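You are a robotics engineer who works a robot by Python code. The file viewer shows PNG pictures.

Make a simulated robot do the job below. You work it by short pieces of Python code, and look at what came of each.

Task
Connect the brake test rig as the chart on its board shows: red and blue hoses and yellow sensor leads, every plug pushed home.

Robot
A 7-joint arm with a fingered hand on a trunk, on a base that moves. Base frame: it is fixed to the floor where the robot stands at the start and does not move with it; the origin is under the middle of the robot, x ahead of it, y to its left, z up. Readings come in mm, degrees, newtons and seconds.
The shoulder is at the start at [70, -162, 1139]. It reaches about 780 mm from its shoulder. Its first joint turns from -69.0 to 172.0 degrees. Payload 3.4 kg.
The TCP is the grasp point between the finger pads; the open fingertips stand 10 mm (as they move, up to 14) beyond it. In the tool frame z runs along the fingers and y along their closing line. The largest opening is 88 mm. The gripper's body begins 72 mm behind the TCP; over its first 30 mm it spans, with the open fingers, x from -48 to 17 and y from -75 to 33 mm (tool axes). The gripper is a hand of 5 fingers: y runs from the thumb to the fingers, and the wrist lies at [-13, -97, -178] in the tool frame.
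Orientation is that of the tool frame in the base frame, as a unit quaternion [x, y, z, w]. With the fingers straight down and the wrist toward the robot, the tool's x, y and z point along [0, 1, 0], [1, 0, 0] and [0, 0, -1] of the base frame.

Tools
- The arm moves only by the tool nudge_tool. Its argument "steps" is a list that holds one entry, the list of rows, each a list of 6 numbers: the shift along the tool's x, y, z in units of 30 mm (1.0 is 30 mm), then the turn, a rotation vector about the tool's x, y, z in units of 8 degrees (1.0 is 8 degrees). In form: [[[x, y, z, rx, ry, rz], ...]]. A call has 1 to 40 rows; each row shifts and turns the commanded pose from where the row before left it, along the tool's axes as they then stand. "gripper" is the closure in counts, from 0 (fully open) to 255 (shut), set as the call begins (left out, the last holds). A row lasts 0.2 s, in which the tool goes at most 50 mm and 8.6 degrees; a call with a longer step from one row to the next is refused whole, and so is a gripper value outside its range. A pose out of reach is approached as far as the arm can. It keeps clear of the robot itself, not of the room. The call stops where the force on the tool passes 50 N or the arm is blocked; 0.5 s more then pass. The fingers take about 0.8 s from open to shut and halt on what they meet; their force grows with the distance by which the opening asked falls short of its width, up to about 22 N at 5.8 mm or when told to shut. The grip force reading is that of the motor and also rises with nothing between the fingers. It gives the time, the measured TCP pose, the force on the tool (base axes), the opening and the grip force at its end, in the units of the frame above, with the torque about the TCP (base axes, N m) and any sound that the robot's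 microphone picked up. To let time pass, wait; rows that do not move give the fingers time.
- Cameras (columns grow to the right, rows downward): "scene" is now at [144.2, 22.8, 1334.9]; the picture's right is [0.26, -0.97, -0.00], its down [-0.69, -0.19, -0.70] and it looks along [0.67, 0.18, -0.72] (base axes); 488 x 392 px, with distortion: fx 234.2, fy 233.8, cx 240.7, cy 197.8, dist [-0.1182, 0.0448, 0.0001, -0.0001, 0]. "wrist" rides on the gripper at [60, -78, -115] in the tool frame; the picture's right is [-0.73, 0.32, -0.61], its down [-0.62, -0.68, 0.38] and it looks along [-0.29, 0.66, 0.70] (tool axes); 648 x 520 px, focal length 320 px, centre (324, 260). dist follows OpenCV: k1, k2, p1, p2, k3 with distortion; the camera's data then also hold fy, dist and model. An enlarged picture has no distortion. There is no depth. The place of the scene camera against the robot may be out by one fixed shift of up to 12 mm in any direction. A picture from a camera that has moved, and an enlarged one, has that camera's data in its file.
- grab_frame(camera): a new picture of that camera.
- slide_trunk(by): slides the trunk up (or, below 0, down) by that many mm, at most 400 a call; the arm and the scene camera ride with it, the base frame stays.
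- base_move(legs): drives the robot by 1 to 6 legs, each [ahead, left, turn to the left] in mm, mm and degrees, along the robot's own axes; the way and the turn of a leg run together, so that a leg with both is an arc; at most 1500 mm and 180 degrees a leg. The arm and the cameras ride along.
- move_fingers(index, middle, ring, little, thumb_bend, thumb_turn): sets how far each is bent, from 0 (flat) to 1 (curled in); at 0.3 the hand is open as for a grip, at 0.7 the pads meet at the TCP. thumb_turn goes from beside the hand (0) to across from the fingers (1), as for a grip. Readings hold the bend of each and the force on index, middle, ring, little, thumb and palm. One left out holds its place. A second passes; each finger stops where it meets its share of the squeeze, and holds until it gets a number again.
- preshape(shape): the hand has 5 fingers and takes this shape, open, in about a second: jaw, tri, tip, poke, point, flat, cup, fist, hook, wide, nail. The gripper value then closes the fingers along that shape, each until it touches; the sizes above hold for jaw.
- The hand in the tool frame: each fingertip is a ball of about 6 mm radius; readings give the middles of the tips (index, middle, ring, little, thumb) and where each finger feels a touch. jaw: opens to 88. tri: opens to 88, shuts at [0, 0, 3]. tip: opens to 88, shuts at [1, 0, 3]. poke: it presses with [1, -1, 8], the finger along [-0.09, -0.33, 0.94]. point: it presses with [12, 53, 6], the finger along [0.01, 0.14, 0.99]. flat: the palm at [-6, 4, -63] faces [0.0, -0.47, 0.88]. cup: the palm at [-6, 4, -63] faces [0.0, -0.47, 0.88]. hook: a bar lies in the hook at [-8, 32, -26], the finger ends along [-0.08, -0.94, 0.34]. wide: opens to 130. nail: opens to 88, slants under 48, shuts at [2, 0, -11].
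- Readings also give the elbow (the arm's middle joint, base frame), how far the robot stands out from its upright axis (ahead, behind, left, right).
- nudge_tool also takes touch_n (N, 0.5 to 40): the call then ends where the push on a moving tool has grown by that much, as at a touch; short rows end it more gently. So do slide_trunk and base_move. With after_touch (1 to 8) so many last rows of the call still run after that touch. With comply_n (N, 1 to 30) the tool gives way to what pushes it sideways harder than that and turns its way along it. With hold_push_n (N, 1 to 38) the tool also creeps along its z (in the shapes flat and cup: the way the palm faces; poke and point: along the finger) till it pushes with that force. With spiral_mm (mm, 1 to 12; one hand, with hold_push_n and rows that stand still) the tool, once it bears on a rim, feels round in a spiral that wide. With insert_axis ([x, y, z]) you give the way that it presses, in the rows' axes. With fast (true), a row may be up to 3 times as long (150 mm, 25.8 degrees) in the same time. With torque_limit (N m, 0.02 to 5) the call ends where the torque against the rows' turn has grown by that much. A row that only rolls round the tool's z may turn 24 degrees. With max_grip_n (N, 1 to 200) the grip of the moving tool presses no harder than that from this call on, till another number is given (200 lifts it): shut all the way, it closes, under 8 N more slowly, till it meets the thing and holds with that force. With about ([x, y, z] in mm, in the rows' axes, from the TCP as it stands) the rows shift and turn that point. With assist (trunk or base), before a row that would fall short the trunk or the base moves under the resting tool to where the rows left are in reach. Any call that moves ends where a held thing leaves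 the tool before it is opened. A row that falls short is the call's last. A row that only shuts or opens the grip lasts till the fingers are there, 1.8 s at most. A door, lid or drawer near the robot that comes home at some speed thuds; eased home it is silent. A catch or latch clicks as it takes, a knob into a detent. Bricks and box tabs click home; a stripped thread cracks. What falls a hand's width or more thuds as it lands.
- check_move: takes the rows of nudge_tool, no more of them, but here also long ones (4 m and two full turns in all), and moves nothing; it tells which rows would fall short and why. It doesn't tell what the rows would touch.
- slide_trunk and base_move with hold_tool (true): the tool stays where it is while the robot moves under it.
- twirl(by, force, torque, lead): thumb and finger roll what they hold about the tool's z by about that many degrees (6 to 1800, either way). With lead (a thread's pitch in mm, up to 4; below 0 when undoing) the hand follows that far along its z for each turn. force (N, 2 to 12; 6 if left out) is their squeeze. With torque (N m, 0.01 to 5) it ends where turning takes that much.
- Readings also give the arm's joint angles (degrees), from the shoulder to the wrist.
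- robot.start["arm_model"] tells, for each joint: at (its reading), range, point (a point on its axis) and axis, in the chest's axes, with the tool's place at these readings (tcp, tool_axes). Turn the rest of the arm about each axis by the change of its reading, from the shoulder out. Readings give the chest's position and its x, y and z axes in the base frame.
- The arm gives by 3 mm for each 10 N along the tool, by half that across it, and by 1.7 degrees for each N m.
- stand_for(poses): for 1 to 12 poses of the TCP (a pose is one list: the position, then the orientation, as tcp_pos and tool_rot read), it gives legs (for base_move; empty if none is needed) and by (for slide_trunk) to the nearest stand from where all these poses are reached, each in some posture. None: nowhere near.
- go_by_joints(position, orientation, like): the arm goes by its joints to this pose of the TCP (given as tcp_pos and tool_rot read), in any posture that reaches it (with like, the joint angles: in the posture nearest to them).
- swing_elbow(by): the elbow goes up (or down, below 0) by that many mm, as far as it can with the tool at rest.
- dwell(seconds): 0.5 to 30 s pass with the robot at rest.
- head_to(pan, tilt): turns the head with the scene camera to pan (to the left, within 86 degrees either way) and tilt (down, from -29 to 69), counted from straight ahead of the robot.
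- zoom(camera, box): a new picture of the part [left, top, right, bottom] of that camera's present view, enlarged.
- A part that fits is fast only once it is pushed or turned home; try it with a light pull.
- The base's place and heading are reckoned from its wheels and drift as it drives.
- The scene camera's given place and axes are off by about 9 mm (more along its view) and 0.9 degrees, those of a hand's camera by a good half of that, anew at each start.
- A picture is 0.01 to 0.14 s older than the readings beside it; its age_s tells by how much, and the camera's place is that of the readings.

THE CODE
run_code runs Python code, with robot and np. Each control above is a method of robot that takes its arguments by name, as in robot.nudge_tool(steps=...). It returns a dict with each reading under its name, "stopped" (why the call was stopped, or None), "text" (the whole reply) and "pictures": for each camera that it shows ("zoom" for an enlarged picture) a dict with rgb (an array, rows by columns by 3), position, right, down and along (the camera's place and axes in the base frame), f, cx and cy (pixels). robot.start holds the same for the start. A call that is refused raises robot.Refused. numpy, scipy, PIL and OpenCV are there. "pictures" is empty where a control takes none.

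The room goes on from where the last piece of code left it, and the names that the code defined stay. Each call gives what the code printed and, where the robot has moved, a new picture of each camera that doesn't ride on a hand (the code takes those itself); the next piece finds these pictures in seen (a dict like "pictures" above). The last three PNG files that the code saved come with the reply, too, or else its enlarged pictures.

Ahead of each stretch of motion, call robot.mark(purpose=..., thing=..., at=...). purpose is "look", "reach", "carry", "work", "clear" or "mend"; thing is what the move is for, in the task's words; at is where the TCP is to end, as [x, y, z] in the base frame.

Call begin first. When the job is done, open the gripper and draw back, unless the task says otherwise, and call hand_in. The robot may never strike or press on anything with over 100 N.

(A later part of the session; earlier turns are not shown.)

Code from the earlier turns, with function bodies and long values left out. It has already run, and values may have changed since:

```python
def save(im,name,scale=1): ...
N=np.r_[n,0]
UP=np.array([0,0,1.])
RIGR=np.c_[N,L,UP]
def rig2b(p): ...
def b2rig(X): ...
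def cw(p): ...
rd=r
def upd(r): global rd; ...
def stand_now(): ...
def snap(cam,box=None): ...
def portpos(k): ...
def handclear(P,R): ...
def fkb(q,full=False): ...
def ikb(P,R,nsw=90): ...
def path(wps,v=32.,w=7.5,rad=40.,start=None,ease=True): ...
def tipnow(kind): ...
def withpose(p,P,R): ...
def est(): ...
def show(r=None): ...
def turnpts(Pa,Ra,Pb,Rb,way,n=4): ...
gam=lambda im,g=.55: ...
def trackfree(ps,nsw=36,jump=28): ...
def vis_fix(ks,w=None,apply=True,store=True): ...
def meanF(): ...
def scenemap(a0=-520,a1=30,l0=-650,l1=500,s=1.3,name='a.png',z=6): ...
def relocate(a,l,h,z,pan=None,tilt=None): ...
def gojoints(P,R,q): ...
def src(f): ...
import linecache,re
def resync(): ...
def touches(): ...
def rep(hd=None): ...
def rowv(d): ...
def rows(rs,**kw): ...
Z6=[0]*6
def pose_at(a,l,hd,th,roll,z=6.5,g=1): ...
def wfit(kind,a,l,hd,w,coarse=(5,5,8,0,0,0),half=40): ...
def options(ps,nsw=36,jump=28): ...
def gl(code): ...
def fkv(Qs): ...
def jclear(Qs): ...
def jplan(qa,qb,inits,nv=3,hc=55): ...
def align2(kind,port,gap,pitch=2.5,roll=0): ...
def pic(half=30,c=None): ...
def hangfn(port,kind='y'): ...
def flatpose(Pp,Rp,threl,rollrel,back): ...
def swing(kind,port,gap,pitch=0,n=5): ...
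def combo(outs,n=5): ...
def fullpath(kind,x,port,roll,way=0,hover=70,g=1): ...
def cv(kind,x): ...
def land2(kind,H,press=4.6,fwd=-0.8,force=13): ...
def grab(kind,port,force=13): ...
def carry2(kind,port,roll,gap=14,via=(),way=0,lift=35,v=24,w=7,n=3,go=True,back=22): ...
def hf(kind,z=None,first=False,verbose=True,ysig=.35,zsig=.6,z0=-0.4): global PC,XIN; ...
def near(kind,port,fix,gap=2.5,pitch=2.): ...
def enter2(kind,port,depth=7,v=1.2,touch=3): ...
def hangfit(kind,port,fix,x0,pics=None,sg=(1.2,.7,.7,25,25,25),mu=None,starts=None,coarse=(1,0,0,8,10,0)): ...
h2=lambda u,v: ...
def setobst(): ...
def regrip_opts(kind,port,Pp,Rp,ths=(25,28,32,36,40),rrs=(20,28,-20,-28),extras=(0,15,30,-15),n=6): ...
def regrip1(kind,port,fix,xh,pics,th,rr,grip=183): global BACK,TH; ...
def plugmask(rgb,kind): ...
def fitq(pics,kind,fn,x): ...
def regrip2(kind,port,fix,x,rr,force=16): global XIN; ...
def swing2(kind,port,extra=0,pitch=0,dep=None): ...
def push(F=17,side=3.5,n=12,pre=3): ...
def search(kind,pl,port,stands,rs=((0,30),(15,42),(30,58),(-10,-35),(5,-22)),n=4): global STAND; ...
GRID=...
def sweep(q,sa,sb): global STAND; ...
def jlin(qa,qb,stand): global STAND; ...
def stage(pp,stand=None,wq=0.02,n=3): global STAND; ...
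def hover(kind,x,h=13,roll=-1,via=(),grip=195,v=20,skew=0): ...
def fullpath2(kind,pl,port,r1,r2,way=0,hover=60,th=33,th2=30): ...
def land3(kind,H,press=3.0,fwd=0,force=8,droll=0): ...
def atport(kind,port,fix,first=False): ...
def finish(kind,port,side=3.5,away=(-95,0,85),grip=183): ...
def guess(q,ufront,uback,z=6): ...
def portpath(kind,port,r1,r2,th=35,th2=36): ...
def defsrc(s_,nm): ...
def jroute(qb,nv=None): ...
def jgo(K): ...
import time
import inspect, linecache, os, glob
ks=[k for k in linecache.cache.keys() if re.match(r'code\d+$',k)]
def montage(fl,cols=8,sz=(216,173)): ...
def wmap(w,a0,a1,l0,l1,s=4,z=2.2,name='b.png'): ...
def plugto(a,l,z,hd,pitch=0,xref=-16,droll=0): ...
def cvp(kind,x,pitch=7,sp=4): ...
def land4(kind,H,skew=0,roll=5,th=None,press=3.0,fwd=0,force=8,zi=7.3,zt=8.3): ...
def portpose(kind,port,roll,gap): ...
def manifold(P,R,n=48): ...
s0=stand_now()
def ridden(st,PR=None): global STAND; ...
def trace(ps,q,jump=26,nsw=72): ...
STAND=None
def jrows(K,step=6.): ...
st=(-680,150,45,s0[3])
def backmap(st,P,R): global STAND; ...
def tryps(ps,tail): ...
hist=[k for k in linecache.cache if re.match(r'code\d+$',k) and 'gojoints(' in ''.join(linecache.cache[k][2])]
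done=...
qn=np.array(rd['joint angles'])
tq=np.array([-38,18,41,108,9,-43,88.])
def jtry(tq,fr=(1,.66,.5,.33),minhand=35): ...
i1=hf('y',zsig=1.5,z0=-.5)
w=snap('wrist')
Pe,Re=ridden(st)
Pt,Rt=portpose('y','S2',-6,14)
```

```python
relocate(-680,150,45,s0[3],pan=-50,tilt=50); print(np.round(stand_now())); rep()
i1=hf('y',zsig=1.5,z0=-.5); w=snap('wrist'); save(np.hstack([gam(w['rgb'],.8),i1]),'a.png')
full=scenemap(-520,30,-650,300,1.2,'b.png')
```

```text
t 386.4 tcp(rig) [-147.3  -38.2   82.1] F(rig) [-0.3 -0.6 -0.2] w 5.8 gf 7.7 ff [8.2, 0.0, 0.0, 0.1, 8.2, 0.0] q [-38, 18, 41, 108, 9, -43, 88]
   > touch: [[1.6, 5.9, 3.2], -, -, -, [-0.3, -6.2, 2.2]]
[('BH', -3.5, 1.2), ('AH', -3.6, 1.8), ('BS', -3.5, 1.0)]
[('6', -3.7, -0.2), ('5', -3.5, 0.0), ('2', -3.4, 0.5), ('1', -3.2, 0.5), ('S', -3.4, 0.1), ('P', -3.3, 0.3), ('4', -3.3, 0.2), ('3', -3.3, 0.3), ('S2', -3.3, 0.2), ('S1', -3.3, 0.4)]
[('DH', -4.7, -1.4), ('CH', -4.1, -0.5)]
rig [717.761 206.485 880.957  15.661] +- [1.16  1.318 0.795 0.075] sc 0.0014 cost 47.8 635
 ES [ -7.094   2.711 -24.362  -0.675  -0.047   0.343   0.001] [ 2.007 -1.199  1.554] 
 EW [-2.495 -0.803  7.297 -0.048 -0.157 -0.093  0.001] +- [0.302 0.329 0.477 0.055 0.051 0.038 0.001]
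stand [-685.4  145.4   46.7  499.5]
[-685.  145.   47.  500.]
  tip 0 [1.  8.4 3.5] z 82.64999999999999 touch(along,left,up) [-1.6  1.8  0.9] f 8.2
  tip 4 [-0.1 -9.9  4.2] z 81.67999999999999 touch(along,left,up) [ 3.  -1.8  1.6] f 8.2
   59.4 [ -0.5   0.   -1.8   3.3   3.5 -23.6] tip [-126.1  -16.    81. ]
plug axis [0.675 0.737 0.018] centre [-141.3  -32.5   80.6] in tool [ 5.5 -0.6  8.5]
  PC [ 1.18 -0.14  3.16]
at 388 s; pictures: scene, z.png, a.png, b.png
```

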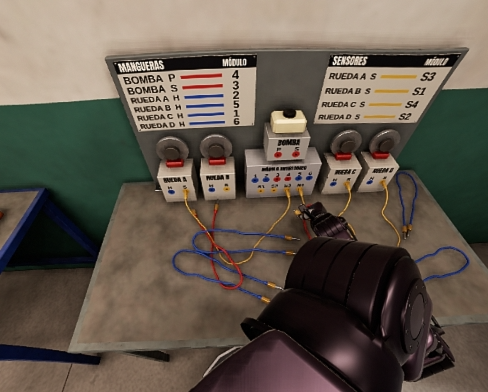

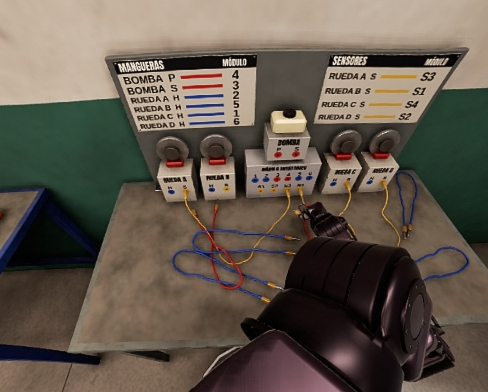

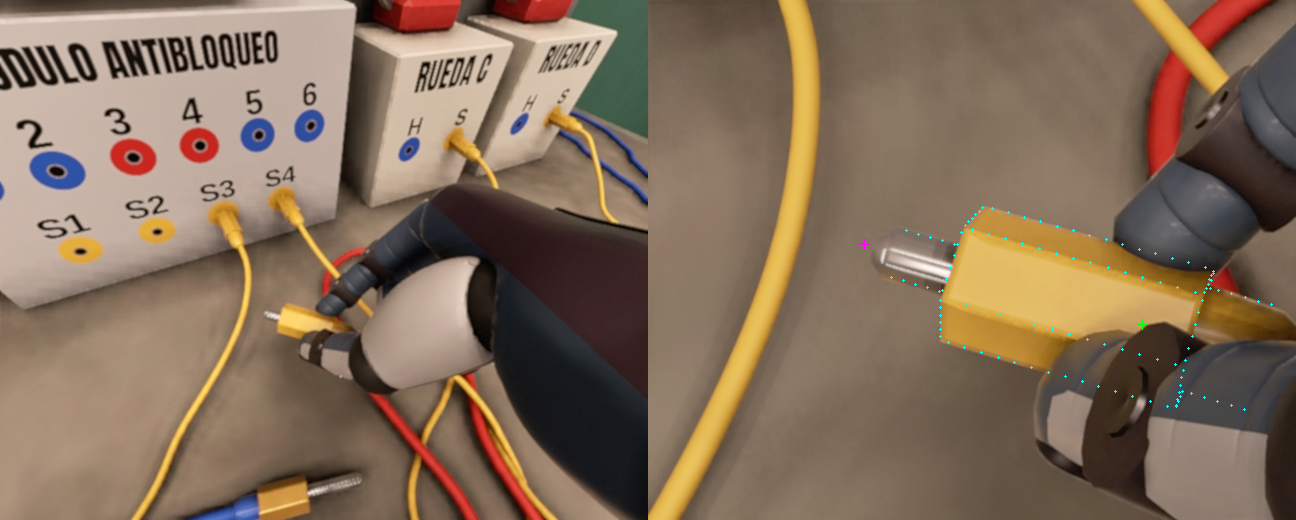

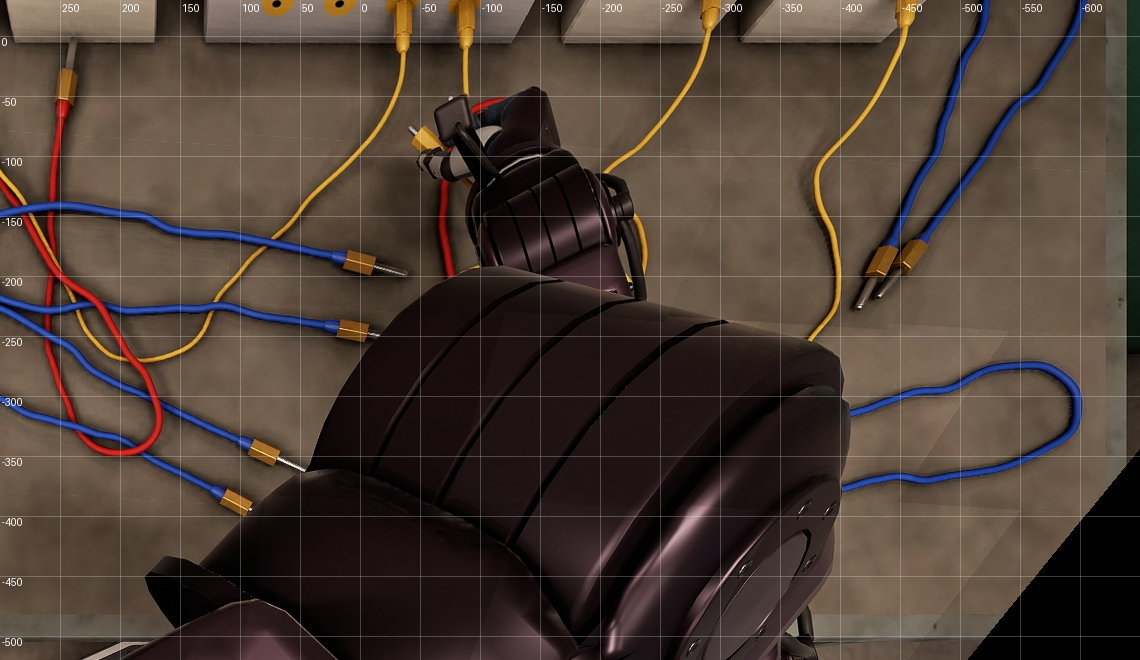

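```python
if carry2('y','S2',-4,gap=12,lift=0.5,v=20,w=6,back=22,n=2):
    w=withpose(snap('wrist'),*est()); vis_fix(['S2','S1','3','4'],w); i2=hf('y',zsig=1.2,z0=-1); print(tipnow('y')-b2rig(portpos('S2'))); save(np.hstack([gam(w['rgb'],.8),i2]),'a.png')
```

```text
12 rows, clear 9 margin 18 every row is in reach
meas-plan [ 0.2  1.8 -1.6] 0.16 t 390.6 tcp(rig) [-43.7  26.6  41.4] F(rig) [ 0.4 -0.1  1.1] w 5.7 gf 8.2 ff [8.1, 0.1, 0.1, 0.0, 8.1, 0.0] q [14, 10, 38, 71, -50, -70, 122]
   > touch: [[1.6, 6.0, 2.5], -, -, -, [1.4, -6.0, 2.5]]
  tip 0 [0.9 8.9 3.1] z 40.44 touch(along,left,up) [0.4 2.9 0.7] f 8.1
  tip 4 [-0.1 -9.9  4.2] z 37.69 touch(along,left,up) [ 0.1 -3.7  2.5] f 8.1
  hole S2 off(l,z) [-1.19 -1.04] r 3.26 41
  hole S1 off(l,z) [-0.63 -0.88] r 3.29 44
  hole 3 off(l,z) [-1.56 -0.54] r 3.75 45
  hole 4 off(l,z) [-2.14 -0.62] r 3.73 44
  fix [ 0.59  0.32 -0.27]
   47.5 [ -0.6   0.1  -1.7   3.1   2.8 -27.5] tip [-11.5  27.   36.9]
plug axis [ 1.    -0.004 -0.014] centre [-33.9  27.1  37.2] in tool [ 5.5 -0.5  8.1]
  PC [ 1.18 -0.09  2.99]
[-11.513   1.953  -1.137]
at 391 s; pictures: scene, a.png
```

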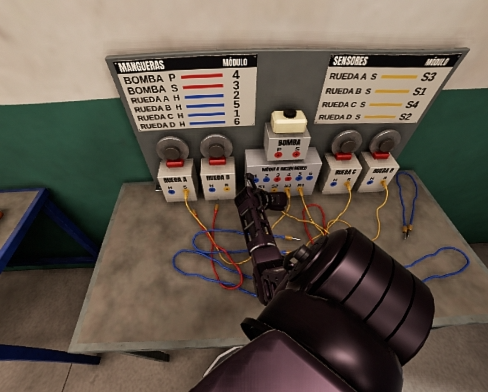

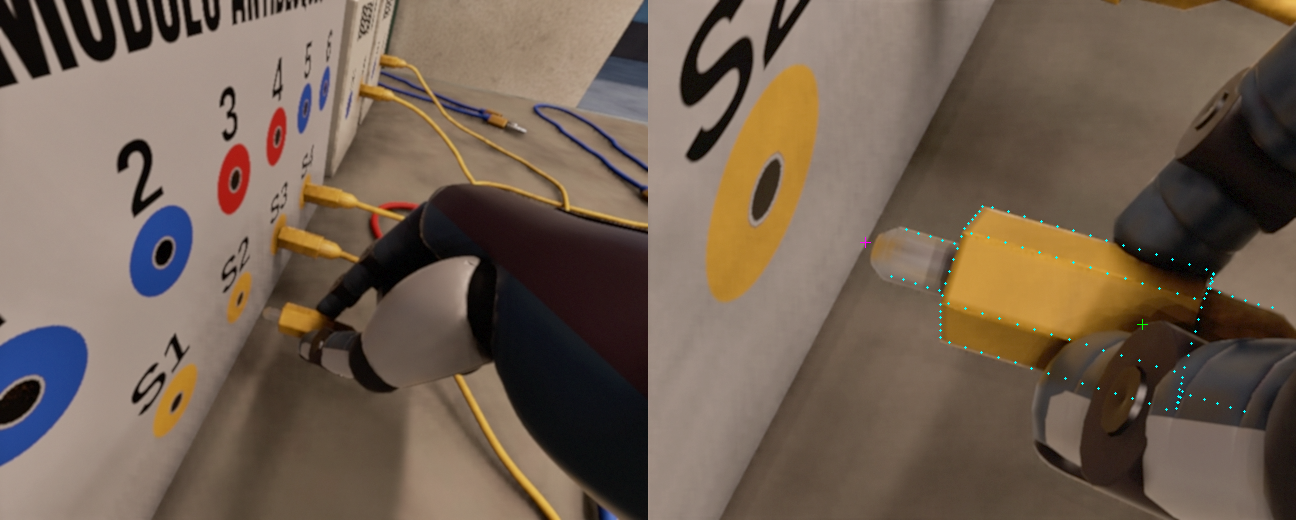

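```python
i1=near('y','S2',['S1','3'],gap=3,pitch=0)
enter2('y','S2'); i2=pic(); save(np.hstack([i1,i2]),'a.png')
```

```text
meas-plan [-1.1 -0.3  0.1] 0.25 t 391.5 tcp(rig) [-35.5  25.   41.7] F(rig) [ 0.8 -0.2  0.8] w 5.7 gf 8.4 ff [8.1, 0.0, 0.1, 0.0, 8.1, 0.0] q [14, 11, 38, 69, -51, -69, 123]
   > touch: [[1.2, 5.3, 2.9], -, -, -, [0.4, -5.8, 2.6]]
  hole S2 off(l,z) [ 0.11 -0.17] r 3.2 37
  hole S1 off(l,z) [ 0.06 -0.3 ] r 3.26 36
  hole 3 off(l,z) [-0.29 -0.47] r 3.69 44
  fix [ 0.06 -0.07  0.21]
   46.7 [ -0.4   0.   -1.5   2.9   2.6 -27.6] tip [-3.2 24.7 38.4]
plug axis [ 1.    -0.005  0.004] centre [-25.6  24.8  38.3] in tool [ 5.5 -0.5  8.1]
  PC [ 0.94 -0.11  3.04]
  tip-port [-3.24 -0.32  0.34]
STOPPED: stopped in row 8: the force on the tool changed by as much as was asked; the commanded pose now lies on the row's line, as far along as the tool got
meas-plan [-3.7 -1.6  0. ] 0.24 t 393.7 tcp(rig) [-28.1  24.1  41.7] F(rig) [-1.7 -0.4  0. ] w 5.9 gf 14.7 ff [14.6, 0.1, 0.0, 0.0, 14.0, 0.0] q [16, 12, 37, 67, -51, -69, 124]
   > touch: [[0.5, 7.4, 3.3], -, -, -, [-0.3, -4.9, 2.9]]
  tip 0 [1.3 9.4 3.9] z 40.44 touch(along,left,up) [-0.9  2.1 -0.1] f 14.6
  tip 4 [ 0.3 -9.   1.2] z 40.83 touch(along,left,up) [ 0.2 -4.2 -1.5] f 14.0
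at 394 s; pictures: scene, a.png
```

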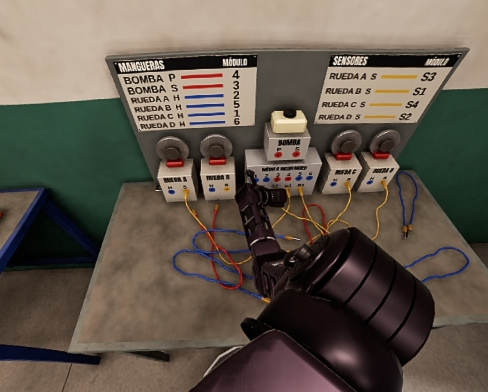

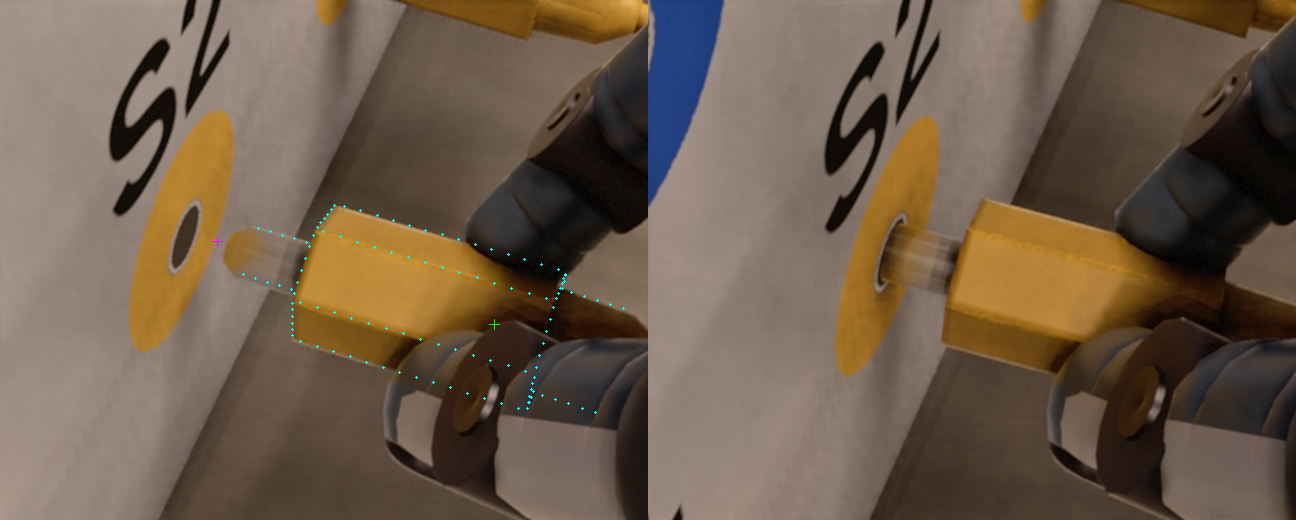

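```python
ok=push(side=4)
if ok: print(finish('y','S2',side=4,away=(-85,10,70)))
else: save(pic(),'a.png',1.5)
```

```text
t 396.3 tcp(rig) [-19.6  27.1  41.6] F(rig) [-12.   -1.7   1.2] w 5.8 gf 17.4 ff [18.8, 0.0, 0.1, 0.0, 16.0, 0.1] q [18, 14, 37, 62, -52, -68, 125]
   mean F(rig) [-12.1  -2.5   1.4]
   > touch: [[1.1, 7.8, 3.4], -, -, -, [0.6, -5.6, 1.5]]
   > heard: snap
  tip 0 [1.3 9.7 3.6] z 40.93 touch(along,left,up) [-0.2  1.9 -0.1] f 18.8
  tip 4 [ 0.  -7.9  2. ] z 40.339999999999996 touch(along,left,up) [ 0.1 -2.3  0.9] f 16.0
t 397.9 tcp(rig) [-23.2  26.4  41.2] F(rig) [ 2.2 -0.2  1. ] w 5.8 gf 13.5 ff [11.1, 0.1, 0.0, 0.0, 10.9, 0.0] q [17, 13, 37, 65, -51, -68, 124]
   mean F(rig) [ 2.2 -0.   1. ]
   > touch: [[1.5, 6.5, 3.3], -, -, -, [3.3, -5.5, 2.9]]
PULL 2.2
9 rows; hand clearance 11.4 | every row is in reach
meas-plan [-2.2  0.7 -0. ] 0.14 t 401.2 tcp(rig) [-109.7   37.6  111.3] F(rig) [-0.8 -0.3  0.5] w 23.1 gf 0.0 ff [0.0, 0.0, 0.0, 0.0, 0.0, 0.0] q [7, -1, 39, 102, -52, -81, 107]
True
at 401 s; pictures: scene, a.png
```

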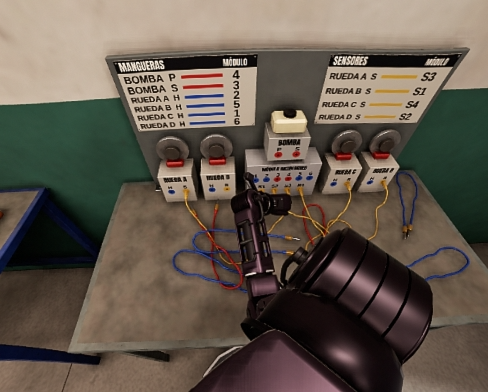

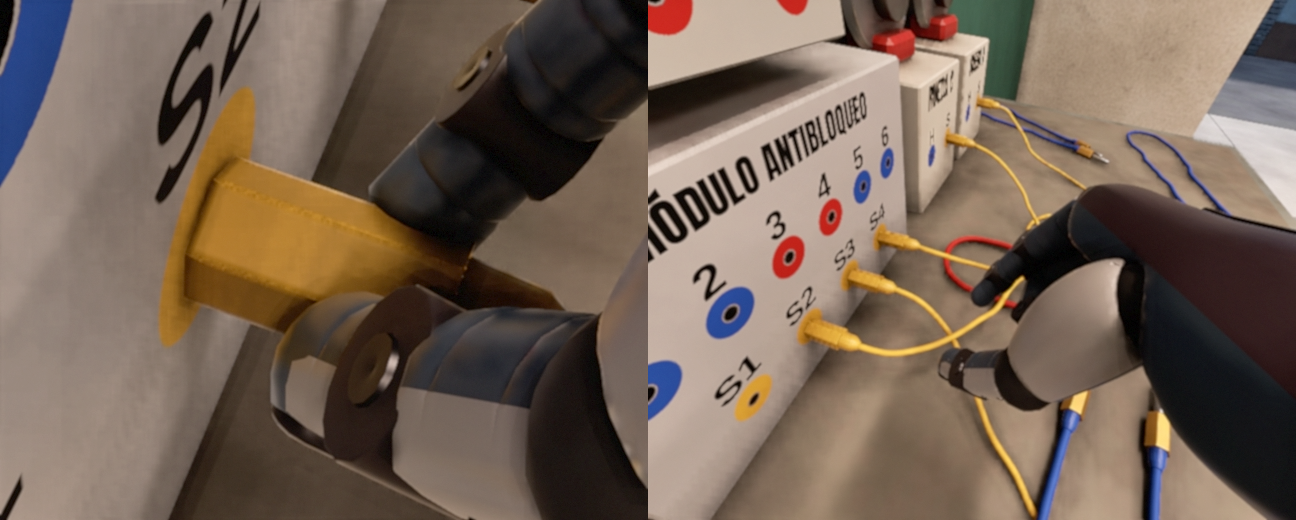

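```python
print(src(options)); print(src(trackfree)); print(len(GRID),GRID[:3],GRID[-3:]); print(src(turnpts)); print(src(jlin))
print(rd['joint angles'],stand_now())
```

```text
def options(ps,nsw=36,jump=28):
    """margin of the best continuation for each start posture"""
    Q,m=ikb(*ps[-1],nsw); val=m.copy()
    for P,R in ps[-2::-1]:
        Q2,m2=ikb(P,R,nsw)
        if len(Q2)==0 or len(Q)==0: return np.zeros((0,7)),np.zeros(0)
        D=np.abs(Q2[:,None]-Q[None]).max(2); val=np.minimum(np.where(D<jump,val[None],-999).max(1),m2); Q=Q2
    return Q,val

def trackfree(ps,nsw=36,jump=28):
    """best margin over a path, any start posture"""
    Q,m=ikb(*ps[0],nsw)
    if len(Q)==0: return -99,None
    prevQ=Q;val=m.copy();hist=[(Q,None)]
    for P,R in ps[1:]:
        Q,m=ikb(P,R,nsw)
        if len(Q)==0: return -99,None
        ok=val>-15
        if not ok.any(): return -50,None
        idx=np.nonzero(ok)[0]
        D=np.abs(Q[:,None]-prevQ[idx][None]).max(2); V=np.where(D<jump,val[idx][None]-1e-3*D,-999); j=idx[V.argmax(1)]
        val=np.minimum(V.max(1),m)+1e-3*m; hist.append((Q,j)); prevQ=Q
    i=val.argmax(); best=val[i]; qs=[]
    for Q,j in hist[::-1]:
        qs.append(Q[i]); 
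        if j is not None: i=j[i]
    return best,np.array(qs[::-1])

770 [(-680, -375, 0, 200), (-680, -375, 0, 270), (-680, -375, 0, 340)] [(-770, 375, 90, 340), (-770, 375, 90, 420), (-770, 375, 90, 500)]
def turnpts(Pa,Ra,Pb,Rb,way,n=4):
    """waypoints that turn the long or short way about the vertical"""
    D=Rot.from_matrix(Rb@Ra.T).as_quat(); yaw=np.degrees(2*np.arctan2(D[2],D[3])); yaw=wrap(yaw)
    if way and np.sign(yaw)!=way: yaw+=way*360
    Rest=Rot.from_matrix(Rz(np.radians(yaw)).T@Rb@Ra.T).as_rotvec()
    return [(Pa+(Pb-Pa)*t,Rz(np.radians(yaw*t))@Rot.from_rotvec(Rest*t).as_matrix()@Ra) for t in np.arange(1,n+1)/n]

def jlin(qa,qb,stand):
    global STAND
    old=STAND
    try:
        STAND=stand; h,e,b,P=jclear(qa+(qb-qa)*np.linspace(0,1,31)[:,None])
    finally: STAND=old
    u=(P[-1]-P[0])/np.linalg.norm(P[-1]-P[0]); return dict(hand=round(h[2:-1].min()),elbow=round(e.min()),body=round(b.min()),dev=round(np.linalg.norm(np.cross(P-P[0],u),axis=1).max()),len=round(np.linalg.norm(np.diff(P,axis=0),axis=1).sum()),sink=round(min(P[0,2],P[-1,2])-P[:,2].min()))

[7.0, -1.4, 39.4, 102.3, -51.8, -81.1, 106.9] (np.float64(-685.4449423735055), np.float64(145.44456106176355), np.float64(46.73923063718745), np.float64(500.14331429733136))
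at 401 s; pictures: none, as the robot has not moved
```

```python
def evalstands(alts,stands,nsw=36):
    global STAND
    out={}
    try:
        for st in stands:
            STAND=st; best=(-99,None,None)
            for k,ps in alts:
                if len(ikb(*ps[0],4)[0])==0 or len(ikb(*ps[-1],4)[0])==0: continue
                b,qs=trackfree(ps,nsw)
                if b>best[0]: best=(b,k,qs)
            out[st]=best
    finally: STAND=None
    return out
def mk(wps,v=50,w=12): return path(wps[1:],start=wps[0],v=v,w=w,ease=False,rad=0)
def up(PR,h): return (PR[0]+UP*h,PR[1])
def topk(Ds,n=8):
    sts=sorted(Ds[0],key=lambda s:-min(D[s][0] for D in Ds))
    for s in sts[:n]:
        print(s,[(round(D[s][0]),D[s][1]) for D in Ds])
        for D in Ds:
            if D[s][2] is not None: print('      ',D[s][2][0].round().astype(int),D[s][2][-1].round().astype(int))
    return sts
A1=[(th,mk([up(pose_at(-402,-144,195,th,1),50),pose_at(-402,-144,195,th,1),pose_at(-360,-110,145,th,1,22),pose_at(-315,-67,100,th,1,14),pose_at(-322,-60,120,32,12,10)])) for th in (-10,5,20,32)]
A2=[(r_,mk([pose_at(-322,-60,120,32,12,10),pose_at(-300,-30,100,32,8,45),pose_at(-150,60,40,33,r_,55),pose_at(-60,75,0,34,r_,40),pose_at(-16,75,0,34,r_,38)])) for r_ in (-12,0,10)]
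for r_ in (-20,-12,0,10,20): print(r_,round(handclear(*pose_at(-18,75,0,34,r_,38))),round(handclear(*pose_at(-18,202,0,34,r_,58))))
t0=time.time()
SG=[(a_,l_,h_,z_) for a_ in (-680,-770) for l_ in (-225,-75,75,150,225,375) for h_ in (30,45,60,75,90,105) for z_ in (340,420,500,570)]
D1=evalstands(A1,SG); D2=evalstands(A2,SG); print(time.time()-t0)
topk([D1],5); print(); topk([D2],4); print(); _=topk([D1,D2],6)
```

```text
-20 12 17
-12 17 17
0 10 17
10 4 17
20 1 17
74.94153618812561
(-770, -225, 60, 570) [(45, 20)]
       [ 19  71 -80  87 -28  24  88] [  3  56 -53  76   7  -6 110]
(-770, -225, 45, 570) [(42, 20)]
       [ 37  58 -90  83 -53  32 110] [ 27  46 -76  70  37  -8  79]
(-680, -75, 45, 570) [(42, 32)]
       [  27   70 -101   90  -24   32   79] [  7  63 -79  90 115  17  -2]
(-680, -75, 30, 570) [(41, 20)]
       [ 23  64 -84  98 111 -32 -71] [ -9  41 -31  87  60 -25  18]
(-770, 75, 30, 570) [(41, 5)]
       [  36   76 -107   78  -15   36   42] [ 16  59 -73  58 -11  27 113]

(-680, 225, 30, 570) [(27, 10)]
       [-14  61 -48  46  -4  47  94] [ 28  11  30  38 -47 -46 129]
(-680, 150, 45, 570) [(24, 10)]
       [-39  28  31  62 104 -56 -55] [ 25   9  50  48 -54 -48 125]
(-680, 150, 30, 570) [(23, 10)]
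       [-29  43   3  67 110 -45 -49] [ 34   8  19  30 -50 -51 142]
(-680, 225, 45, 570) [(21, 10)]
       [-36  43   7  34 142 -60 -80] [ 19  15  53  50 -43 -45 117]

(-680, 150, 45, 570) [(30, 5), (24, 10)]
       [-23  78 -83  75  36  47  -9] [-12  67 -83  62  57  46  61]
       [-39  28  31  62 104 -56 -55] [ 25   9  50  48 -54 -48 125]
(-680, 150, 30, 570) [(27, 20), (23, 10)]
       [ 15  77 -94  73 -19  48  45] [-28  38  11  67 -79  51 133]
       [-29  43   3  67 110 -45 -49] [ 34   8  19  30 -50 -51 142]
(-680, 225, 30, 570) [(22, 5), (27, 10)]
       [-11  78 -77  62   2  52  12] [-25  44   7  46 -63  58 115]
       [-14  61 -48  46  -4  47  94] [ 28  11  30  38 -47 -46 129]
(-680, 75, 45, 570) [(37, 20), (20, 10)]
       [-19  79 -68  83  -2  37  35] [ -2  69 -87  76  69  35  47]
       [-37  22  30  76  89 -52 -39] [ 32   6  48  38 -66 -50 137]
(-680, 150, 60, 570) [(20, 5), (19, 10)]
       [129 115 118  64  43  58 -13] [144 122 115  51  60  57  63]
       [ -36   58  -65   51 -120  -57 -117] [  45   59 -124   54   56  -41 -153]
(-680, 75, 75, 570) [(15, 5), (16, 10)]
       [128 119 111  73  62  61 -23] [138 126 114  60  79  60  55]
       [ -42   54  -66   60 -101  -60 -125] [  38   64 -122   53   66  -38 -150]
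at 401 s; pictures: none, as the robot has not moved
```

```python
s0=stand_now()
def fullY2(th,port,r_):
    l_,h_=(75,38) if port=='S1' else (202,58)
    return mk([up(pose_at(-402,-144,195,th,1),50),pose_at(-402,-144,195,th,1),pose_at(-360,-110,145,th,1,22),pose_at(-315,-67,100,th,1,14),pose_at(-322,-60,120,32,12,10),pose_at(-300,-30,100,32,8,45),pose_at(-150,l_-15,40,33,r_,h_+17),pose_at(-60,l_,0,34,r_,h_+2),pose_at(-16,l_,0,34,r_,h_)])
SG2=[tuple(np.round(s0[:3]))+(z_,) for z_ in (500,535,570)]+[(-680,l_,h_,570) for l_ in (75,150,225,300) for h_ in (15,30,45)]
for port in ('S1','BS'):
    D=evalstands([((th,r_),fullY2(th,port,r_)) for th in (5,20) for r_ in ((0,-12) if port=='S1' else (0,15))],SG2,48); print(port); topk([D],5)
    for s_ in SG2[:3]: print('   here',s_[3],round(D[s_][0]),D[s_][1],None if D[s_][2] is None else D[s_][2][[0,-1]].round().astype(int).tolist())
```

```text
S1
(np.float64(-685.0), np.float64(145.0), np.float64(47.0), 535) [(16, (20, -12))]
       [-14  83 -89  76  19  50  16] [ 34   6  65  39  79  52 -41]
(-680, 150, 45, 570) [(12, (20, 0))]
       [-32  75 -60  67   1  50  28] [ 29  10  51  38 -74 -49 138]
(np.float64(-685.0), np.float64(145.0), np.float64(47.0), 570) [(10, (5, 0))]
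       [-51  74 -46  75  22  44   0] [ 30  10  58  36 -80 -47 138]
(np.float64(-685.0), np.float64(145.0), np.float64(47.0), 500) [(-1, (5, 0))]
       [ -68   27   46   90  100  -78 -118] [ 27   4  54  64 -63 -58 115]
(-680, 225, 30, 570) [(-50, (20, 0))]
   here 500 -1 (5, 0) [[-68, 27, 46, 90, 100, -78, -118], [27, 4, 54, 64, -63, -58, 115]]
   here 535 16 (20, -12) [[-14, 83, -89, 76, 19, 50, 16], [34, 6, 65, 39, 79, 52, -41]]
   here 570 10 (5, 0) [[-51, 74, -46, 75, 22, 44, 0], [30, 10, 58, 36, -80, -47, 138]]
BS
(-680, 225, 30, 570) [(17, (5, 15))]
       [-17  78 -69  62  -1  52  14] [ 34   3  22  39 -48 -55 137]
(-680, 150, 45, 570) [(12, (20, 15))]
       [ -54   66  -20   67  152  -54 -136] [ 34   3  43  43 -59 -55 136]
(np.float64(-685.0), np.float64(145.0), np.float64(47.0), 570) [(11, (20, 15))]
       [-34  75 -60  67   3  51  26] [ 35   3  50  42 -64 -53 135]
(np.float64(-685.0), np.float64(145.0), np.float64(47.0), 535) [(4, (20, 15))]
       [ -62   42   28   76  107  -76 -112] [ 35  -1  51  56 -60 -58 125]
(np.float64(-685.0), np.float64(145.0), np.float64(47.0), 500) [(-2, (5, 15))]
       [ -68   27   46   90  100  -78 -118] [ 35  -3  51  65 -58 -63 118]
   here 500 -2 (5, 15) [[-68, 27, 46, 90, 100, -78, -118], [35, -3, 51, 65, -58, -63, 118]]
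   here 535 4 (20, 15) [[-62, 42, 28, 76, 107, -76, -112], [35, -1, 51, 56, -60, -58, 125]]
   here 570 11 (20, 15) [[-34, 75, -60, 67, 3, 51, 26], [35, 3, 50, 42, -64, -53, 135]]
at 401 s; pictures: none, as the robot has not moved
```

```python
stH=tuple(s0[:3])+(570,)
for th in (10,20,32):
    for hd0 in (195,183):
        pp=mk([up(pose_at(-402,-144,hd0,th,1),70),pose_at(-402,-144,hd0,th,1),pose_at(-360,-110,145,th,1,22),pose_at(-315,-67,100,th,1,14),pose_at(-322,-60,120,32,12,10)])
        STAND=stH; Q,val=options(pp,nsw=72,jump=26); STAND=None
        s_=''
        for sg in (1,-1):
            k=(Q[:,5]*sg>0)
            if k.any(): i=np.nonzero(k)[0][val[k].argmax()]; s_+=' | %d %s'%(val[i],Q[i].round().astype(int))
        print(th,hd0,s_)
pp=mk([up(pose_at(-402,-144,190,20,1),70),pose_at(-402,-144,190,20,1),pose_at(-360,-110,145,20,1,22),pose_at(-315,-67,100,20,1,14),pose_at(-322,-60,120,32,12,10)])
cand=stage(pp,stH,n=4); print(rd['text'].split('trunk travel')[1][:40])
```

```text
10 195  | 31 [-12  82 -96  78  35  49  -4] | 4 [ -59   32   36   78   99  -76 -119]
10 183  | 29 [-37  80 -70  77  40  50   0] | 6 [ -60   29   39   77  102  -74 -114]
20 195  | 23 [-15  80 -87  72  17  51  18] | 6 [ -59   43   25   72  108  -75 -114]
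20 183  | 22 [-22  79 -82  70  28  55  18] | 9 [ -22   79  -82   70 -152  -55 -162]
32 195  | 1 [  23   72 -136   63   24   62   26] | 1 [  28   71 -145   63 -151  -64 -157]
32 183 
[-44  78 -52  71   9  51  25] margin 22
    arm first {'hand': 4, 'elbow': 190, 'body': 20, 'dev': 202, 'len': 766, 'sink': 78} sweep (81, -685)
    base first sweep (108, -685) {'hand': 4, 'elbow': 190, 'body': 20, 'dev': 202, 'len': 766, 'sink': 78}
[-32  79 -67  71  15  51  21] margin 23
    arm first {'hand': -1, 'elbow': 191, 'body': 20, 'dev': 242, 'len': 866, 'sink': 83} sweep (81, -685)
    base first sweep (108, -685) {'hand': -1, 'elbow': 191, 'body': 20, 'dev': 242, 'len': 866, 'sink': 83}
[-18  80 -85  71  22  52  18] margin 23
    arm first {'hand': -4, 'elbow': 191, 'body': 20, 'dev': 289, 'len': 982, 'sink': 87} sweep (81, -685)
    base first sweep (108, -685) {'hand': -4, 'elbow': 191, 'body': 20, 'dev': 289, 'len': 982, 'sink': 87}
[  -3   79 -104   71   28   54   14] margin 23
    arm first {'hand': -5, 'elbow': 191, 'body': 20, 'dev': 337, 'len': 1098, 'sink': 88} sweep (81, -685)
    base first sweep (108, -685) {'hand': -5, 'elbow': 191, 'body': 20, 'dev': 337, 'len': 1098, 'sink': 88}
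 left (down, up): [-867.0, 73.0]
robot x
at 401 s; pictures: none, as the robot has not moved
```

```python
TH=12; BACK=17
Ph_,Rh_=up(pose_at(-402,-144,192,TH,1),75)
robot.mark(purpose='reach',thing='yellow plug for S1',at=rig2b([-402,-144,7]).tolist())
upd(robot.slide_trunk(by=68.)); resync(); show()
pp=mk([(Ph_,Rh_),pose_at(-402,-144,192,TH,1),pose_at(-360,-110,145,TH,1,22),pose_at(-315,-67,100,TH,1,14),pose_at(-322,-60,120,32,12,10)])
cand=stage(pp,None,n=2); Ks=[jroute(cand[0])]; print(Ks[0].round())
```

```text
t 402.6 tcp(rig) [-108.2   35.4  177.2] F(rig) [-0.2 -0.6  0.3] w 23.1 gf 0.1 ff [0.1, 0.0, 0.0, 0.0, 0.0, 0.0] q [7, -1, 39, 102, -52, -81, 107]
[-37  82 -67  78  28  48   4] margin 29
    arm first {'hand': 5, 'elbow': 188, 'body': 21, 'dev': 238, 'len': 851, 'sink': 83} sweep (86, -685)
    base first sweep (107, -685) {'hand': 5, 'elbow': 188, 'body': 21, 'dev': 238, 'len': 851, 'sink': 83}
[-15  83 -93  78  35  50   0] margin 30
    arm first {'hand': 2, 'elbow': 189, 'body': 21, 'dev': 305, 'len': 1019, 'sink': 86} sweep (86, -685)
    base first sweep (107, -685) {'hand': 2, 'elbow': 189, 'body': 21, 'dev': 305, 'len': 1019, 'sink': 86}
cost [1204] len 531 clear hand/elbow/body 50.0 186.0 21.0
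   [  7  -1  39 102 -52 -81 107] [-111.   38.  179.]
   [-58  54  14  88  34  16  43] [-174.    0.  120.]
   [-37  82 -67  78  28  48   4] [-402. -146.   84.]
[[  7.  -1.  39. 102. -52. -81. 107.]
 [-58.  54.  14.  88.  34.  16.  43.]
 [-37.  82. -67.  78.  28.  48.   4.]]
at 403 s; pictures: scene
```

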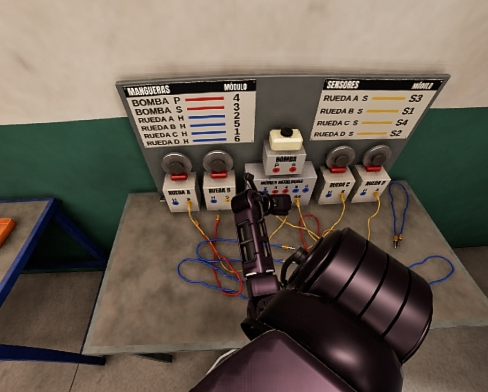

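```python
if jgo(Ks[0]):
    w=withpose(snap('wrist'),*est()); wmap(w,-500,-200,-300,20,3); save(gam(w['rgb'],.8),'a.png',1.3)
```

```text
meas-plan [-1.   0.4  0.9] t 405.6 tcp(rig) [-174.5    0.3  121.4] F(rig) [ 0.   0.1 -0.4] w 23.0 gf 0.0 ff [0.0, 0.0, 0.1, 0.1, 0.0, 0.1] q [-58, 54, 14, 89, 33, 15, 43]
meas-plan [ 0.5 -0.1  0. ] t 408.0 tcp(rig) [-401.7 -145.7   82.9] F(rig) [-0.2  0.8 -0.3] w 23.0 gf 0.1 ff [0.1, 0.0, 0.0, 0.0, 0.0, 0.0] q [-39, 82, -65, 79, 29, 48, 3]
at 408 s; pictures: scene, b.png, a.png
```

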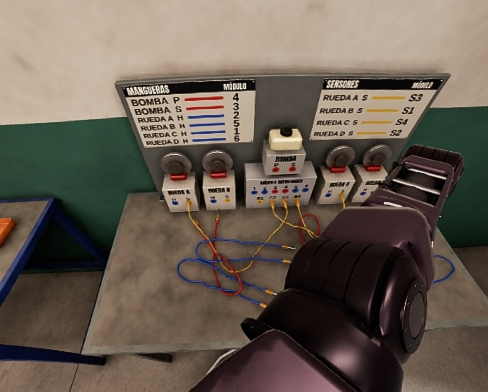

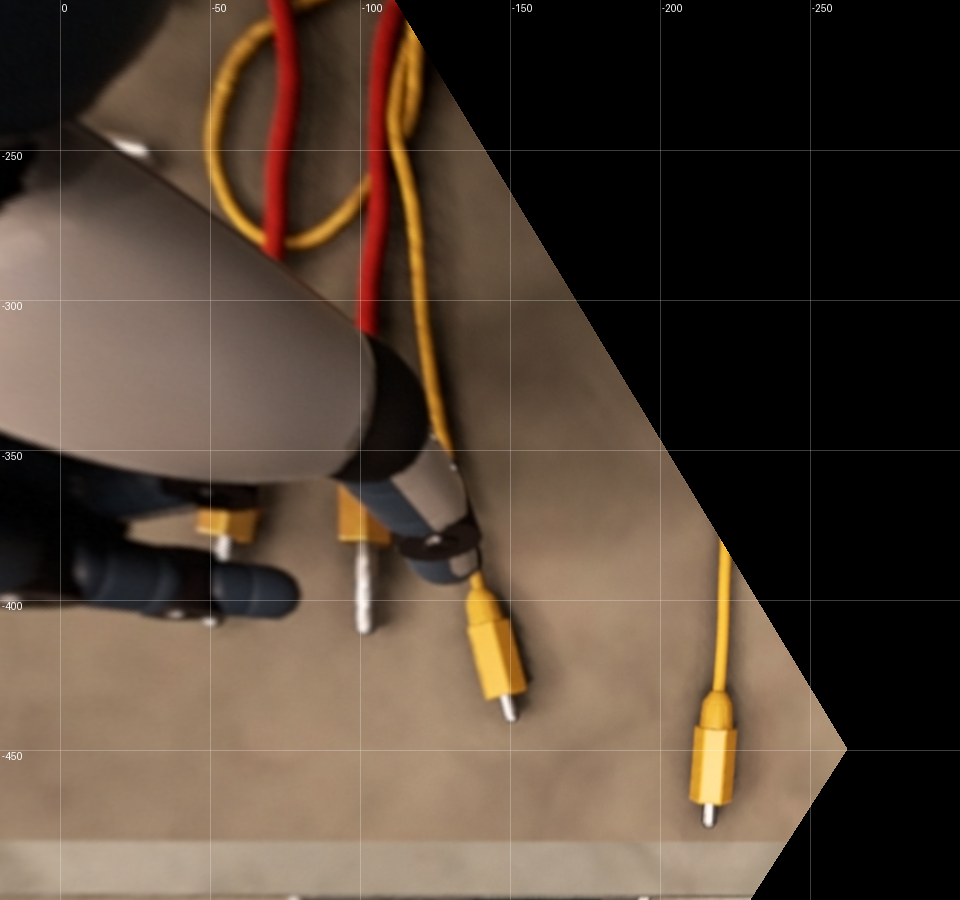

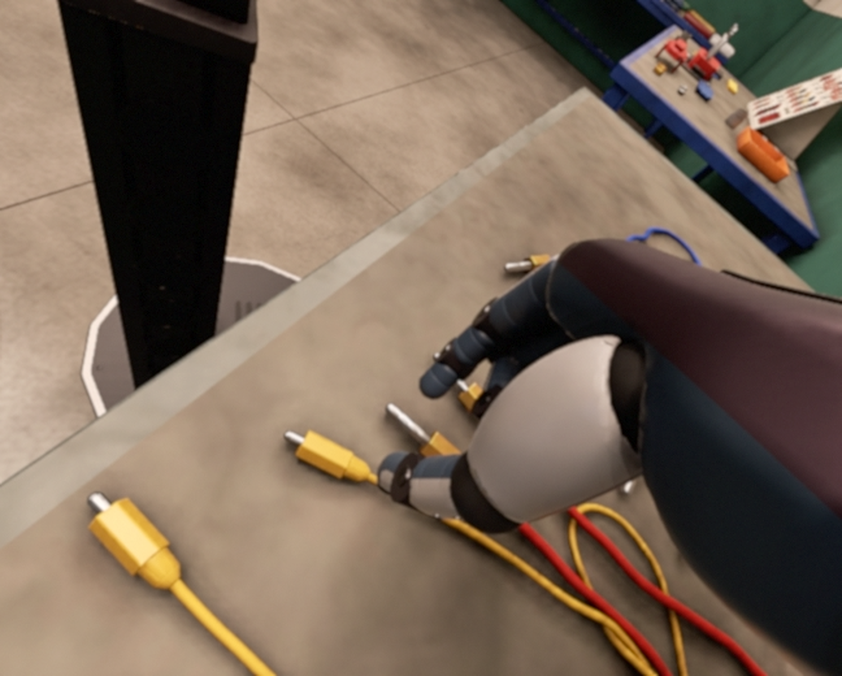

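```python
print(rd['time_s'], TH, BACK)
w=withpose(snap('wrist'),*est()); g_=guess(cw(w),(305/1.3,445/1.3),(347/1.3,464/1.3)); print(g_)
x2a,i1=wfit('y',*g_,w); g2=guess(cw(w),(110/1.3,513/1.3),(147/1.3,557/1.3)); x2b,i2=wfit('y',*g2,w)
save(np.hstack([i1,i2]),'b.png'); print(x2a,x2b)
if abs(x2a[0]+419)<8 and abs(x2a[1]+146)<8:
    H=hover('y',x2a,h=11,roll=0,grip=192,skew=-3); print(H['x'])
```

```text
408.0 12 17
(np.float64(-418.6120990932656), np.float64(-147.2967221908716), np.float64(-162.6500324336752))
   91.6 [-419.42 -147.28 -165.38   -0.76   -3.2     0.21]
   83.2 [-419.26 -147.45 -166.3    -0.25   -3.12    2.67]
   83.2 [-419.26 -147.45 -166.3    -0.25   -3.12    2.67]
   94.7 [-453.49 -217.79  175.5    -0.74    2.44    0.29]
   94.7 [-453.49 -217.8   175.53   -0.74    2.47    0.3 ]
   94.7 [-453.49 -217.79  175.49   -0.74    2.42    0.31]
[-419.423 -147.283 -165.378   -0.758   -3.199    0.21 ] [-453.488 -217.794  175.496   -0.744    2.441    0.288]
7 rows; hand clearance 10.1 | every row is in reach
meas-plan [ 0.3 -0.8  1. ] 0.39 t 409.5 tcp(rig) [-401.5 -142.6   19.8] F(rig) [-0.8 -0.1 -0.2] w 20.7 gf 0.1 ff [0.0, 0.1, 0.0, 0.0, 0.0, 0.0] q [-29, 69, -66, 61, 16, 50, 14]
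   84.3 [ 0.25  1.95 -3.68 -1.21  3.01 -1.12]
   84.3 [ 0.25  1.96 -3.69 -1.21  3.01 -1.12]
   83.7 [ 0.24  2.01 -3.79 -1.2   2.96 -1.1 ]
boot - pinch (along,left,up) [ -0.41  -1.66 -14.04] yaw 1.5
[-419.171 -145.328 -166.757   -4.441    0.       0.   ]
at 410 s; pictures: scene, b.png, a.png
```

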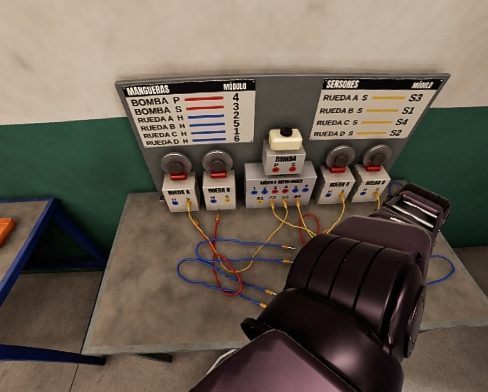

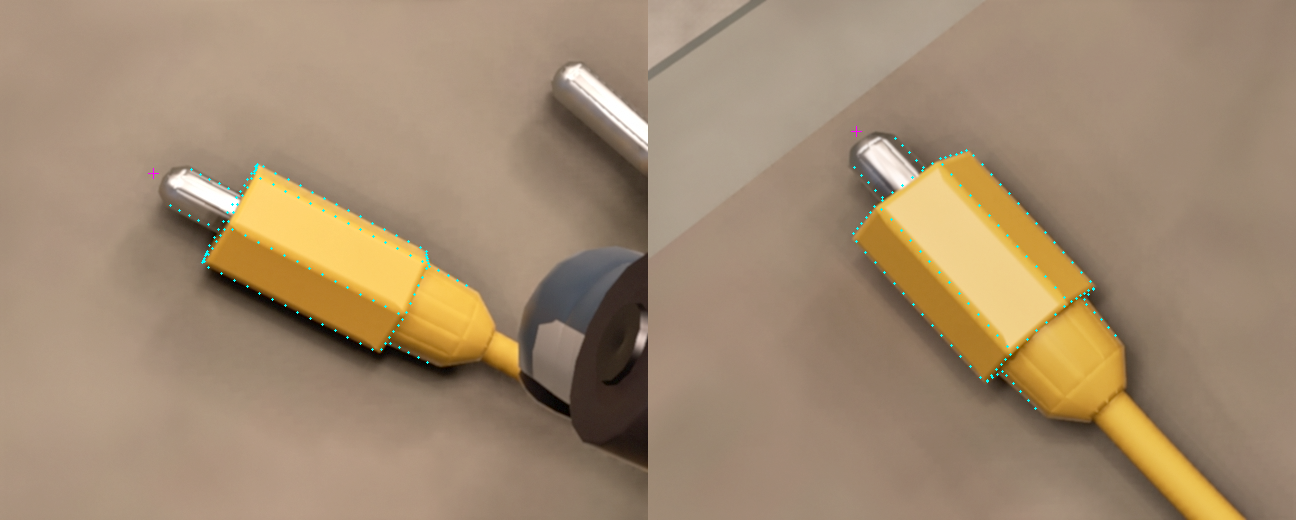

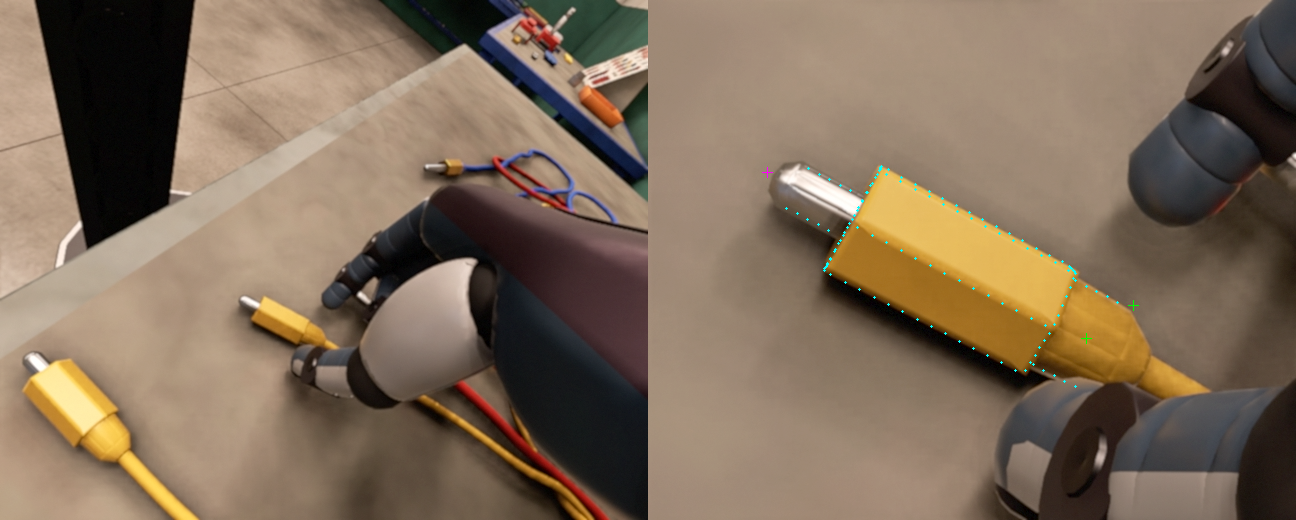

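```python
H['x'][3]=-2.5
H2=land2('y',H,press=2.5,force=9)
```

```text
meas-plan [0.2 0.4 3.2] 0.31 t 411.2 tcp(rig) [-400.6 -139.4   10.1] F(rig) [ 0.7 -2.2 11.3] w 23.4 gf 0.0 ff [0.0, 0.0, 0.2, 0.0, 11.7, 0.0] q [-27, 66, -67, 58, 14, 51, 16]
   mean F(rig) [ 0.3 -0.6 11.6]
   > touch: [-, -, -, -, [-4.2, -19.1, 10.3]]
  tip 0 [-0.6 16.2  2.2] z 7.93 touch(along,left,up) None f 0.0
  tip 4 [  1.  -17.6   3.1] z 7.4799999999999995 touch(along,left,up) [-3.5  1.6 -8.1] f 11.7
   91.1 [ 0.27 -0.01 -1.1   1.01  1.13 -5.28]
   86.0 [ 0.4   0.07 -1.18 -0.14  2.96 -5.25]
   85.5 [ 0.41  0.07 -1.19 -0.2   3.08 -5.25]
boot - pinch (along,left,up) [ 1.14 -0.15 -4.17] yaw 2.6
at 411 s; pictures: scene, a.png
```

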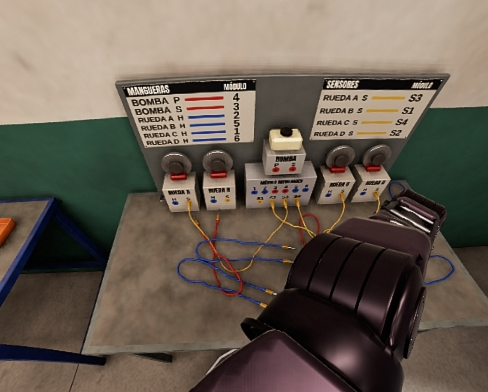

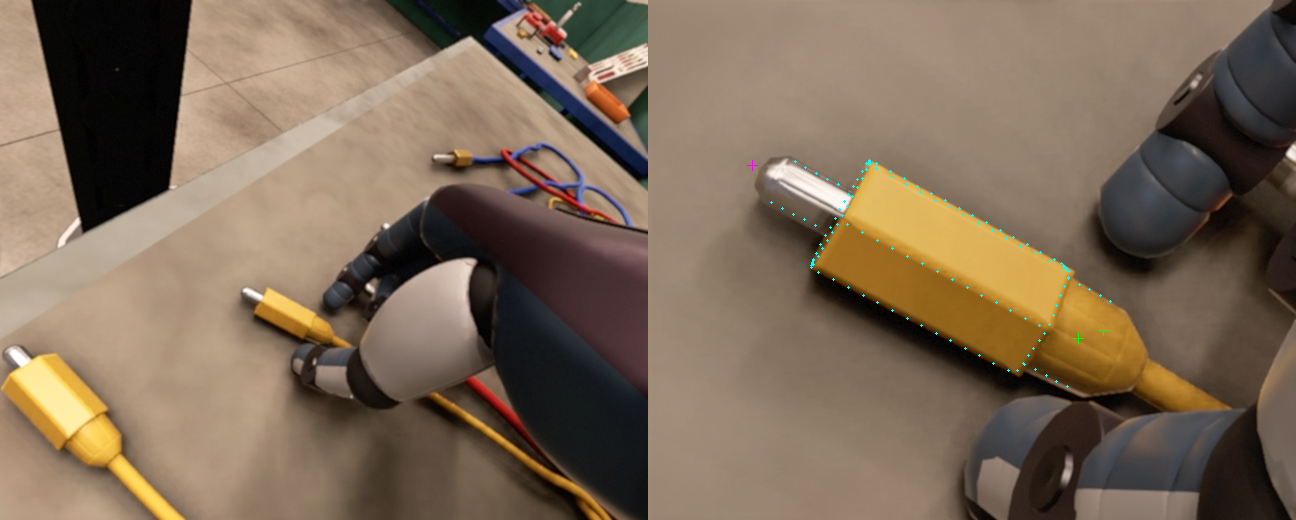

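```python
P,R=est(); hv=RIGR@np.array([np.cos(np.radians(H2['hd'])),np.sin(np.radians(H2['hd'])),0])
rv=(R.T@hv)*2/8; r0=np.array(rowv((0,0,0.9))); r0[:3]+=R.T@hv*0.6/30; r0[3:]=rv
rows([r0.tolist()]+[Z6]*3,gripper=255,max_grip_n=9); rep(H2['hd'])
robot.mark(purpose='carry',thing='yellow plug for S1, its boot onto the red hose to raise it for a firm grip',at=rig2b([-318,-68,14]).tolist())
F=meanF()[2]; rows([rowv((0,0,F/3)),rowv((0,0,4)),rowv((0,0,7))]); rep(H2['hd'])
i1=hf('y',first=True); w=snap('wrist'); save(np.hstack([gam(w['rgb'],.8),i1]),'a.png')
```

```text
t 412.6 tcp(rig) [-402.8 -139.5    9.9] F(rig) [0.8 3.2 8.9] w 7.4 gf 9.2 ff [16.0, 0.0, 0.0, 0.1, 7.3, 0.0] q [-28, 68, -66, 61, 14, 47, 15]
   mean F(rig) [ 0.9  3.1 10.2]
   > touch: [[-1.9, 8.7, 7.1], -, -, -, [-0.6, -3.4, 2.7]]
  tip 0 [-0.5  9.7  3.1] z 6.6499999999999995 touch(along,left,up) [-0.5  1.1 -4.2] f 16.0
  tip 4 [-0.1 -6.3  1.3] z 8.98 touch(along,left,up) [-0.3 -2.8 -1.6] f 7.3
t 413.6 tcp(rig) [-401.8 -140.8   21.2] F(rig) [0.6 0.  0.2] w 8.4 gf 4.3 ff [3.8, 0.1, 0.0, 0.0, 3.7, 0.0] q [-30, 70, -66, 65, 16, 46, 14]
   > touch: [[0.1, 6.4, 4.6], -, -, -, [0.8, -3.0, 2.5]]
  tip 0 [ 0.8 10.6  3.6] z 17.720000000000002 touch(along,left,up) [-0.3  4.3 -1. ] f 3.8
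  tip 4 [-0.2 -7.2  1.8] z 19.96 touch(along,left,up) [ 0.9 -4.2 -0.6] f 3.7
   73.4 [ 0.3  0.1 -0.8  1.1  3.3 -5.4] tip [-442.1 -148.    14.4]
   71.7 [ 0.2  0.1 -0.9  0.4  4.9  2.7] tip [-441.9 -147.5   13.2]
plug axis [-0.973 -0.224 -0.057] centre [-420.3 -143.    15.7] in tool [16.9  1.5  8.7]
  PC [0.41 1.88 3.3 ]
at 414 s; pictures: scene, a.png
```

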